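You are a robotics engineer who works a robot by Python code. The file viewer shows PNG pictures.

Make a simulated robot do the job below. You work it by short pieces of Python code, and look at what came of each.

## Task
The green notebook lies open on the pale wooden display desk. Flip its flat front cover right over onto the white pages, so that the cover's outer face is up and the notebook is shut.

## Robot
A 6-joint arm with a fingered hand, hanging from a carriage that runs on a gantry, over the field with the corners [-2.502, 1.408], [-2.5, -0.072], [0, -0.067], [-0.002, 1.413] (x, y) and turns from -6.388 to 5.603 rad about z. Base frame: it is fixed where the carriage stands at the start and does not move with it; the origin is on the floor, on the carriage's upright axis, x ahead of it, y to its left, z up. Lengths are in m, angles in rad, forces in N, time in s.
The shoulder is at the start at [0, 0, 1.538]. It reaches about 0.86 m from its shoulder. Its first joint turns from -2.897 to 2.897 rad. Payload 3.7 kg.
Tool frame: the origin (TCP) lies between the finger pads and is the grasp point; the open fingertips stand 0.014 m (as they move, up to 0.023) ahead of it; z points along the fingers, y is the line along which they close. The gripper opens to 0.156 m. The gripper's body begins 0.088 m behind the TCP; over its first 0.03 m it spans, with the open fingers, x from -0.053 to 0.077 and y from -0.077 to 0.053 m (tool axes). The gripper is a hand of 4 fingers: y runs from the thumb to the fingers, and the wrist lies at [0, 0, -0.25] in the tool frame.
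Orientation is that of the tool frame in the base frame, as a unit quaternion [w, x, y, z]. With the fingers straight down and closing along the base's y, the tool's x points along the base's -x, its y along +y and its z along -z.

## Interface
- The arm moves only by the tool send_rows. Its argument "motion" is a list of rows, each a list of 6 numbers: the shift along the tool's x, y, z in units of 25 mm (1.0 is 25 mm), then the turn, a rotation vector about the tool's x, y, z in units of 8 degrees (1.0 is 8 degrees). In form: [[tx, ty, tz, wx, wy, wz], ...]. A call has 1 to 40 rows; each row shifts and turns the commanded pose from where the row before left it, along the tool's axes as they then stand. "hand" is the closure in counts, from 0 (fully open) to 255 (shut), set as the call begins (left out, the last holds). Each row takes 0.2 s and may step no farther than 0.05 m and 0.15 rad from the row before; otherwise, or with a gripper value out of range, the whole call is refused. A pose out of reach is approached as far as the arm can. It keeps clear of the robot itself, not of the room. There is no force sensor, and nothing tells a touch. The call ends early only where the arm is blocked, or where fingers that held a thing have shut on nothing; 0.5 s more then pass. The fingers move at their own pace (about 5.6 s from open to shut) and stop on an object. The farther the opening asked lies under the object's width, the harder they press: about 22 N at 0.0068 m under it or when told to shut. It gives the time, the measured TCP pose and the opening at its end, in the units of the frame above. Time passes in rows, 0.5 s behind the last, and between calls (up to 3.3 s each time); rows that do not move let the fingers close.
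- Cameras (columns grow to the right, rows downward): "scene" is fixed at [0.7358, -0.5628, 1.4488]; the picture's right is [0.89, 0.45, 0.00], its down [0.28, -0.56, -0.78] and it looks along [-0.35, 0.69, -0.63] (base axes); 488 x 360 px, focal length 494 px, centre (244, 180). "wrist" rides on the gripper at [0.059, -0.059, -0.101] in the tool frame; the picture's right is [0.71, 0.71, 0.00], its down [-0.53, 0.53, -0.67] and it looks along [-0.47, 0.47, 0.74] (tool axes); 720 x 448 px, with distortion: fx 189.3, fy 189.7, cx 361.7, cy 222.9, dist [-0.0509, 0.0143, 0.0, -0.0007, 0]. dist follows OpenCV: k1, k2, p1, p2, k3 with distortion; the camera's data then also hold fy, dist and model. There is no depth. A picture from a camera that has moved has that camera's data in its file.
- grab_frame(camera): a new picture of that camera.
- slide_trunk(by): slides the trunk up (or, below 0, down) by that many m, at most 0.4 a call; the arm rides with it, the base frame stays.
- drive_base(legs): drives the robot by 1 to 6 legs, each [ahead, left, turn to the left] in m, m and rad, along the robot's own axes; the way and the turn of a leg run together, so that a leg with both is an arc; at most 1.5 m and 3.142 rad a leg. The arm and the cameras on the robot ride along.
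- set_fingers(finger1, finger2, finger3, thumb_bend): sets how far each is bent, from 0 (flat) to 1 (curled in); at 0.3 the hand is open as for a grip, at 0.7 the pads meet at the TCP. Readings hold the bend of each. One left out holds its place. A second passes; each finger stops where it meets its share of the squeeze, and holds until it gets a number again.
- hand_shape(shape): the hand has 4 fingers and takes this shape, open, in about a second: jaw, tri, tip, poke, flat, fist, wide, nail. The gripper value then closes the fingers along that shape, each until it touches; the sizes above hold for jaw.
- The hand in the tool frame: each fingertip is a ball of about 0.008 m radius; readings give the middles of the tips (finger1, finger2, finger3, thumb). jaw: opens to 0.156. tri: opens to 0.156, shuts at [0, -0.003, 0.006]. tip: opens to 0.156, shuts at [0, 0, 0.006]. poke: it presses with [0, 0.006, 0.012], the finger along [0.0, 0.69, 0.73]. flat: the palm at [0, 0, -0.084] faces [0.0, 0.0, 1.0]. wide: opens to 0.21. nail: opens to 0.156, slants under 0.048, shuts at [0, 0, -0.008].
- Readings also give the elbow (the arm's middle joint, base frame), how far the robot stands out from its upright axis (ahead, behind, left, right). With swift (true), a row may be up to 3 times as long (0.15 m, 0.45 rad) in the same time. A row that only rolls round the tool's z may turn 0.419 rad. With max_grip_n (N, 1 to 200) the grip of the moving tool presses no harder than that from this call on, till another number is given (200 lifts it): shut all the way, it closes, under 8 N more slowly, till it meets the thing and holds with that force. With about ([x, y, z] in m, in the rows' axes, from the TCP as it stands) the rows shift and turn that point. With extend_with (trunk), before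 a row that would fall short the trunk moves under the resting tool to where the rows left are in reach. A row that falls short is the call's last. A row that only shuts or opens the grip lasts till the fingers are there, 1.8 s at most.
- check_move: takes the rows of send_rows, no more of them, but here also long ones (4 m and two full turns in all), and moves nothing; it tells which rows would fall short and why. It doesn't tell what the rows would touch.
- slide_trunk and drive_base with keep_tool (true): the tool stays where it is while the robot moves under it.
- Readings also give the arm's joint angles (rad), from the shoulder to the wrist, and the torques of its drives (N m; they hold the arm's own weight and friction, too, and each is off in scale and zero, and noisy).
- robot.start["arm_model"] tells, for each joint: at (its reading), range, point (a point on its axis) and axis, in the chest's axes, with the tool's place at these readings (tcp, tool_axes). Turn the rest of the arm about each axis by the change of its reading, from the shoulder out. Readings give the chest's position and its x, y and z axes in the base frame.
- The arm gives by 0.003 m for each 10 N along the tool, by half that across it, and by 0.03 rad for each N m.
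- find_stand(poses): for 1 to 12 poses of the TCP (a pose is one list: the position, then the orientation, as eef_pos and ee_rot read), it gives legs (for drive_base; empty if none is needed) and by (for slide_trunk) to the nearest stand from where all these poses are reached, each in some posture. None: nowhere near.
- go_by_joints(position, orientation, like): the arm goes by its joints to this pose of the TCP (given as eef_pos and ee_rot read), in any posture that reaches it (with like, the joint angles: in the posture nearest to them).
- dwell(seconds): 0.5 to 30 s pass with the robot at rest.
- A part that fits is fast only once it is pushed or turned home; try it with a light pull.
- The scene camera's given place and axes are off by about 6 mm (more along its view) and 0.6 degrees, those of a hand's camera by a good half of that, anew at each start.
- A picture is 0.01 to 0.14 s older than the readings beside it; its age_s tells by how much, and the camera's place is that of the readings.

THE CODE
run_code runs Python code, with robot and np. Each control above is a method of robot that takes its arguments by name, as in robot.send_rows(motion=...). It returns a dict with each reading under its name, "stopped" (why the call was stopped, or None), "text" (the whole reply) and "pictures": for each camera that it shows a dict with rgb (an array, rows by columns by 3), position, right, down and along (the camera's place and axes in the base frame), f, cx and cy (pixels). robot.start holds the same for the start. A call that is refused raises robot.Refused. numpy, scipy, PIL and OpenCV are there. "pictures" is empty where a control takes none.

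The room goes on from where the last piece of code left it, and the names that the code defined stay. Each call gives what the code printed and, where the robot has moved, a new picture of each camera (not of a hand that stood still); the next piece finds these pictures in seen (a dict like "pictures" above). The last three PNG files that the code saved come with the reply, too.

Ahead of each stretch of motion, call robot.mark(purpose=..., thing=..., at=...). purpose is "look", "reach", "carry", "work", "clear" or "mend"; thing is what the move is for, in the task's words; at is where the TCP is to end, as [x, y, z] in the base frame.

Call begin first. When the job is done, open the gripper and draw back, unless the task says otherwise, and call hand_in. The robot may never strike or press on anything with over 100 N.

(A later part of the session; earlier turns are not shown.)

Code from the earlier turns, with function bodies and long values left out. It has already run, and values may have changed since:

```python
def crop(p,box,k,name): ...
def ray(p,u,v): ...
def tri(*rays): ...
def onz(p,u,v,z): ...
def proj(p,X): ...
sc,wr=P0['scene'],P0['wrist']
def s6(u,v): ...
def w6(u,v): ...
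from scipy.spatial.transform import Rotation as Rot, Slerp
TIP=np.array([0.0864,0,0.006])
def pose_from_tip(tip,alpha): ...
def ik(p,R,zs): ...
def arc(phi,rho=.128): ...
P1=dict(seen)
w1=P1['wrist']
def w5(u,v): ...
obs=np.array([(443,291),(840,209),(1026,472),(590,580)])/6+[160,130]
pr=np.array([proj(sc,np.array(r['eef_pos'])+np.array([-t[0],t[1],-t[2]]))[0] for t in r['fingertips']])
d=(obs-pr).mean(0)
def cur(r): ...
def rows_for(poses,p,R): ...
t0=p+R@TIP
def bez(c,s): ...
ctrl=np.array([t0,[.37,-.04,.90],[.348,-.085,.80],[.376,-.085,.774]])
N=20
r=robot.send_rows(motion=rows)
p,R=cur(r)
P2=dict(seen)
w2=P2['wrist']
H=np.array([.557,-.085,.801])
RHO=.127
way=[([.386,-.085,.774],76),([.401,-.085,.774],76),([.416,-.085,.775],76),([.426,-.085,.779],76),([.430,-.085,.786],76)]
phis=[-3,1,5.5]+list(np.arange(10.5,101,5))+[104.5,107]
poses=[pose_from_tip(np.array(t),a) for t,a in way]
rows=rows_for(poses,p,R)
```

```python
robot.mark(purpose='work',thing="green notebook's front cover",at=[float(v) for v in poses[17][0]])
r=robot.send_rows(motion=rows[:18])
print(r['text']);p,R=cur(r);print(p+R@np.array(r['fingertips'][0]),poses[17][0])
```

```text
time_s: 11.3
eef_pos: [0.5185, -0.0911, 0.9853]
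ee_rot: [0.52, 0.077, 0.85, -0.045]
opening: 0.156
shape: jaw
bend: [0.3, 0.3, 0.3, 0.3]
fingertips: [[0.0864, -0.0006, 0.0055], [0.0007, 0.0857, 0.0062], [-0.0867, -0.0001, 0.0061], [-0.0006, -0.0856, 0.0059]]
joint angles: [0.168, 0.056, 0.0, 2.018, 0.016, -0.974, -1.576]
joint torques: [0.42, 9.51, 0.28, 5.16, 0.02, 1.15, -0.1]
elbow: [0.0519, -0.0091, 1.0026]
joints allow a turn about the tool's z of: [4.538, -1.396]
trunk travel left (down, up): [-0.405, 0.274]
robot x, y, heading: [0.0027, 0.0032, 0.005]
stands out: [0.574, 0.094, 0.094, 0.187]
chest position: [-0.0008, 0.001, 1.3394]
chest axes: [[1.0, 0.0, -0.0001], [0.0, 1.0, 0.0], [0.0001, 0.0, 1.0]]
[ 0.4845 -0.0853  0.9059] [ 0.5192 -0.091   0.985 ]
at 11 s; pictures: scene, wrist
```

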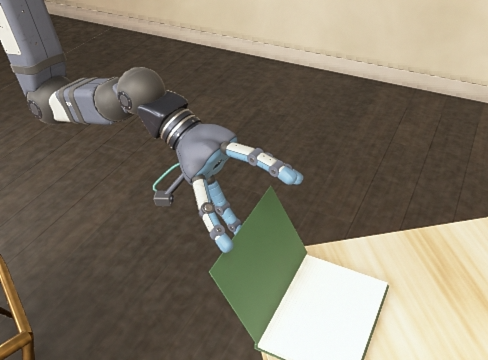

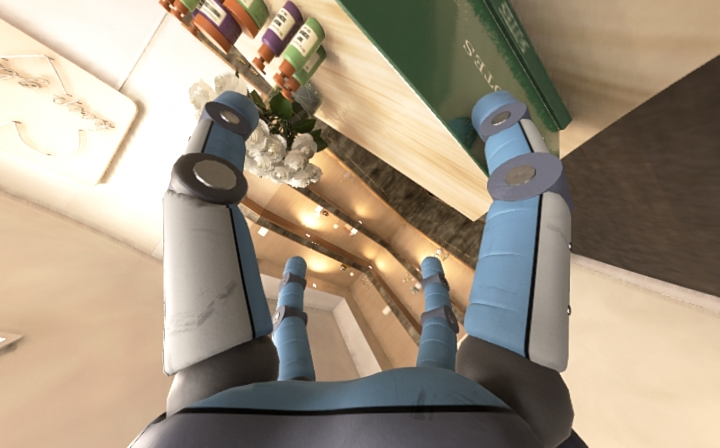

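```python
robot.mark(purpose='work',thing="green notebook's front cover",at=[float(v) for v in poses[-1][0]])
r=robot.send_rows(motion=rows[18:])
print(r['text']);p,R=cur(r);print(p+R@np.array(r['fingertips'][0]),poses[-1][0])
```

```text
time_s: 13.9
eef_pos: [0.6473, -0.0934, 0.9907]
ee_rot: [0.391, 0.066, 0.917, -0.03]
opening: 0.156
shape: jaw
bend: [0.3, 0.3, 0.3, 0.3]
fingertips: [[0.0864, -0.0006, 0.0055], [0.0007, 0.0857, 0.0062], [-0.0867, -0.0001, 0.0061], [-0.0006, -0.0856, 0.0059]]
joint angles: [0.138, 0.597, 0.0, 1.428, 0.019, -1.216, -1.587]
joint torques: [0.61, 18.06, 0.21, 5.27, 0.09, 0.81, -0.16]
elbow: [0.2182, -0.0295, 1.0803]
joints allow a turn about the tool's z of: [4.538, -1.396]
trunk travel left (down, up): [-0.405, 0.274]
robot x, y, heading: [0.0027, 0.0032, 0.005]
stands out: [0.723, 0.094, 0.094, 0.189]
chest position: [-0.0007, 0.001, 1.3394]
chest axes: [[1.0, 0.0, -0.0001], [0.0, 1.0, 0.0], [0.0001, 0.0, 1.0]]
[ 0.5919 -0.0861  0.9245] [ 0.6493 -0.0929  0.9888]
at 14 s; pictures: scene, wrist
```

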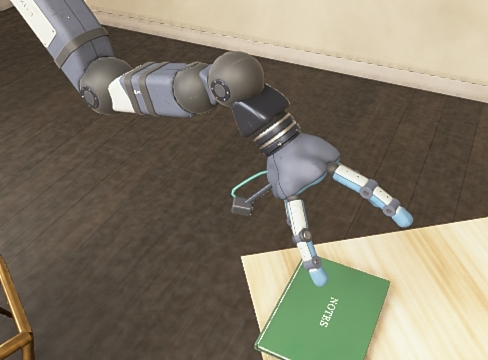

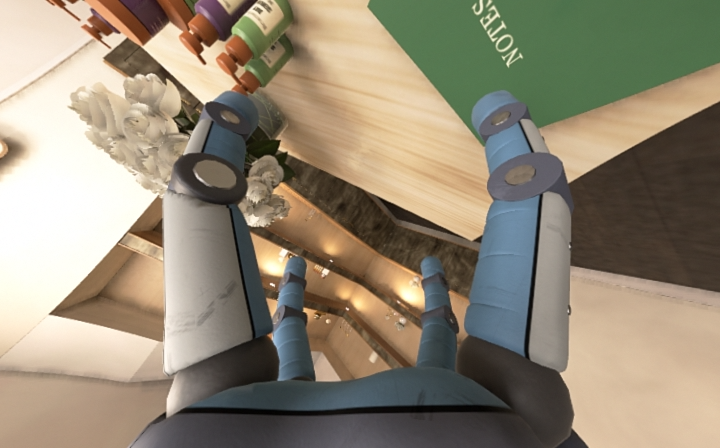

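```python
pc,Rc=poses[-1]; ta=pc+Rc@TIP; tb=np.array([.48,-.07,1.0])
N=8;back=[]
for i in range(1,N+1):
    u=i/N;s=u*u*(3-2*u);back.append(pose_from_tip(ta+(tb-ta)*s,46))
print(ik(*back[-1],1.339))
robot.mark(purpose='clear',thing="green notebook",at=[float(v) for v in back[-1][0]])
r=robot.send_rows(motion=rows_for(back,pc,Rc))
print(r['text'])
f=robot.grab_frame(camera='scene')['pictures']['scene']
crop(f,(160,210,410,360),6,'s.png')
```

```text
(array([ 1.0052,  2.0717, -1.7063]), np.float64(0.374), 'elbow', array([0.1757, 1.0465]), 'wrist', array([ 0.3572, -0.0521,  1.24  ]))
time_s: 15.9
eef_pos: [0.5341, -0.0784, 1.0663]
ee_rot: [0.391, 0.066, 0.917, -0.031]
opening: 0.156
shape: jaw
bend: [0.3, 0.3, 0.3, 0.3]
fingertips: [[0.0864, -0.0006, 0.0055], [0.0007, 0.0857, 0.0062], [-0.0867, -0.0001, 0.0061], [-0.0006, -0.0856, 0.0059]]
joint angles: [0.147, 0.435, 0.0, 2.079, -0.002, -1.705, -1.573]
joint torques: [-0.02, 14.12, 1.02, 4.14, -0.05, 0.77, -0.04]
elbow: [0.1707, -0.0274, 1.0456]
joints allow a turn about the tool's z of: [4.538, -1.396]
trunk travel left (down, up): [-0.405, 0.274]
robot x, y, heading: [0.0027, 0.0032, 0.005]
stands out: [0.61, 0.094, 0.094, 0.175]
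chest position: [-0.0006, 0.001, 1.3394]
chest axes: [[1.0, 0.0, 0.0], [0.0, 1.0, 0.0], [0.0, 0.0, 1.0]]
at 16 s; pictures: scene, wrist, s.png
```

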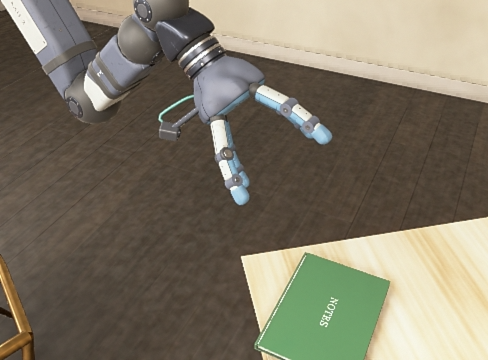

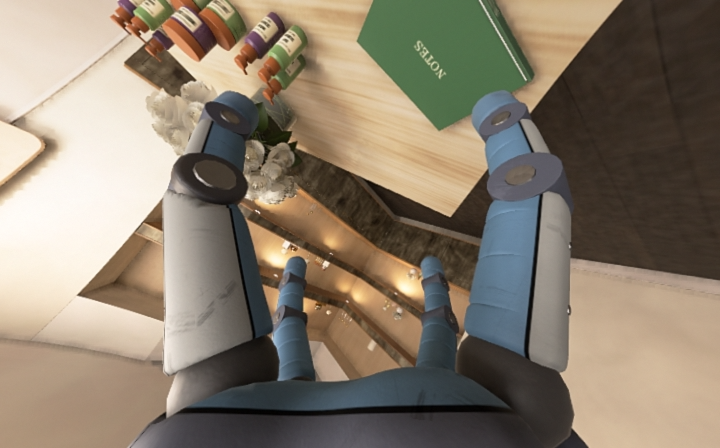

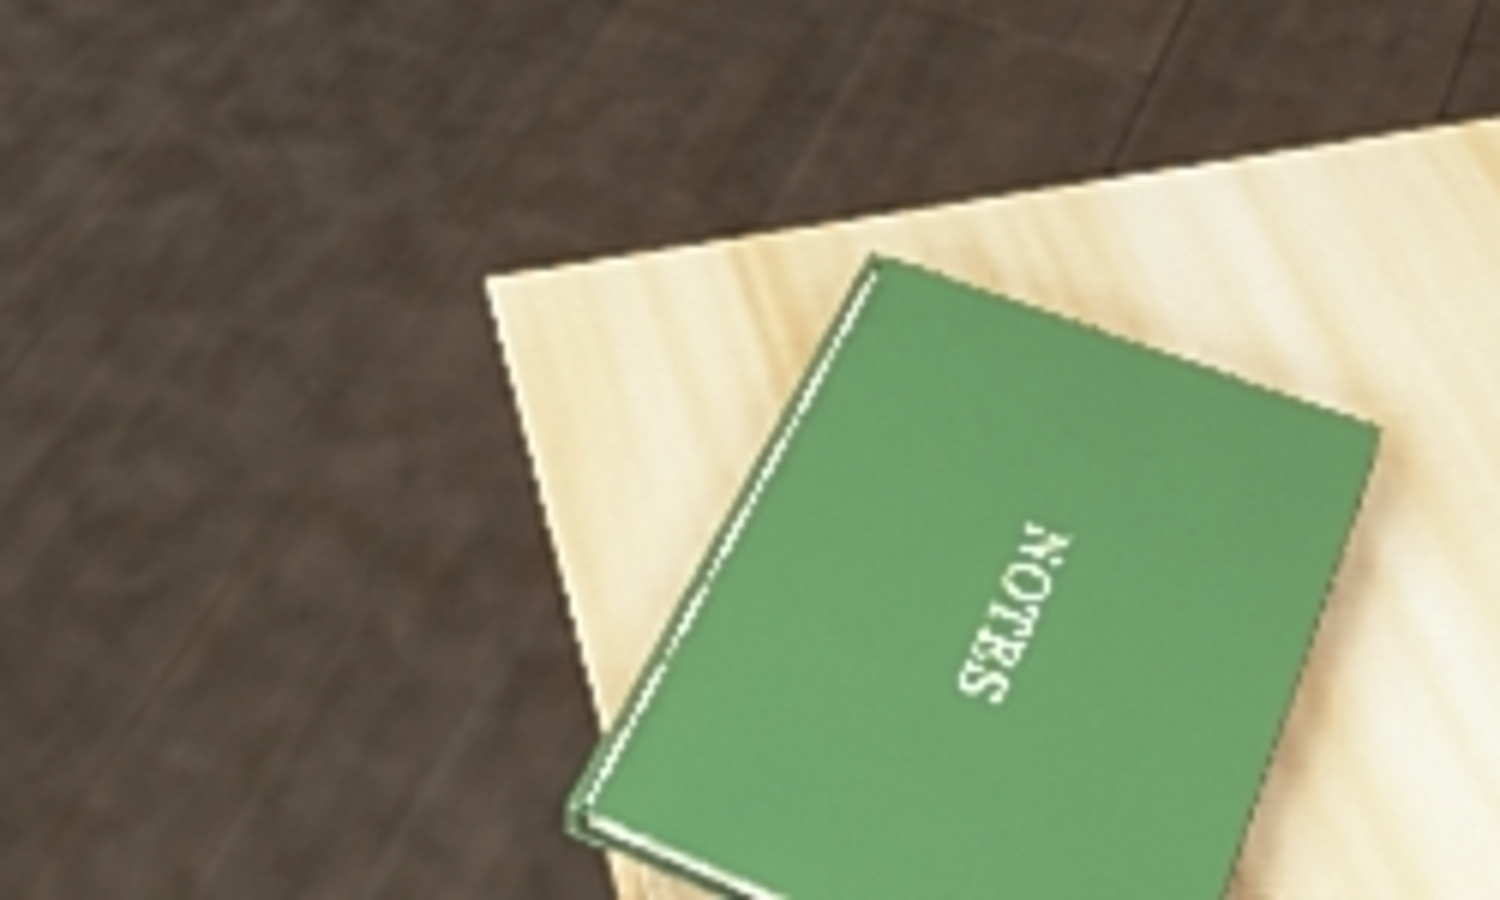

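Request:
hand_in()

```text
Handed in.
```

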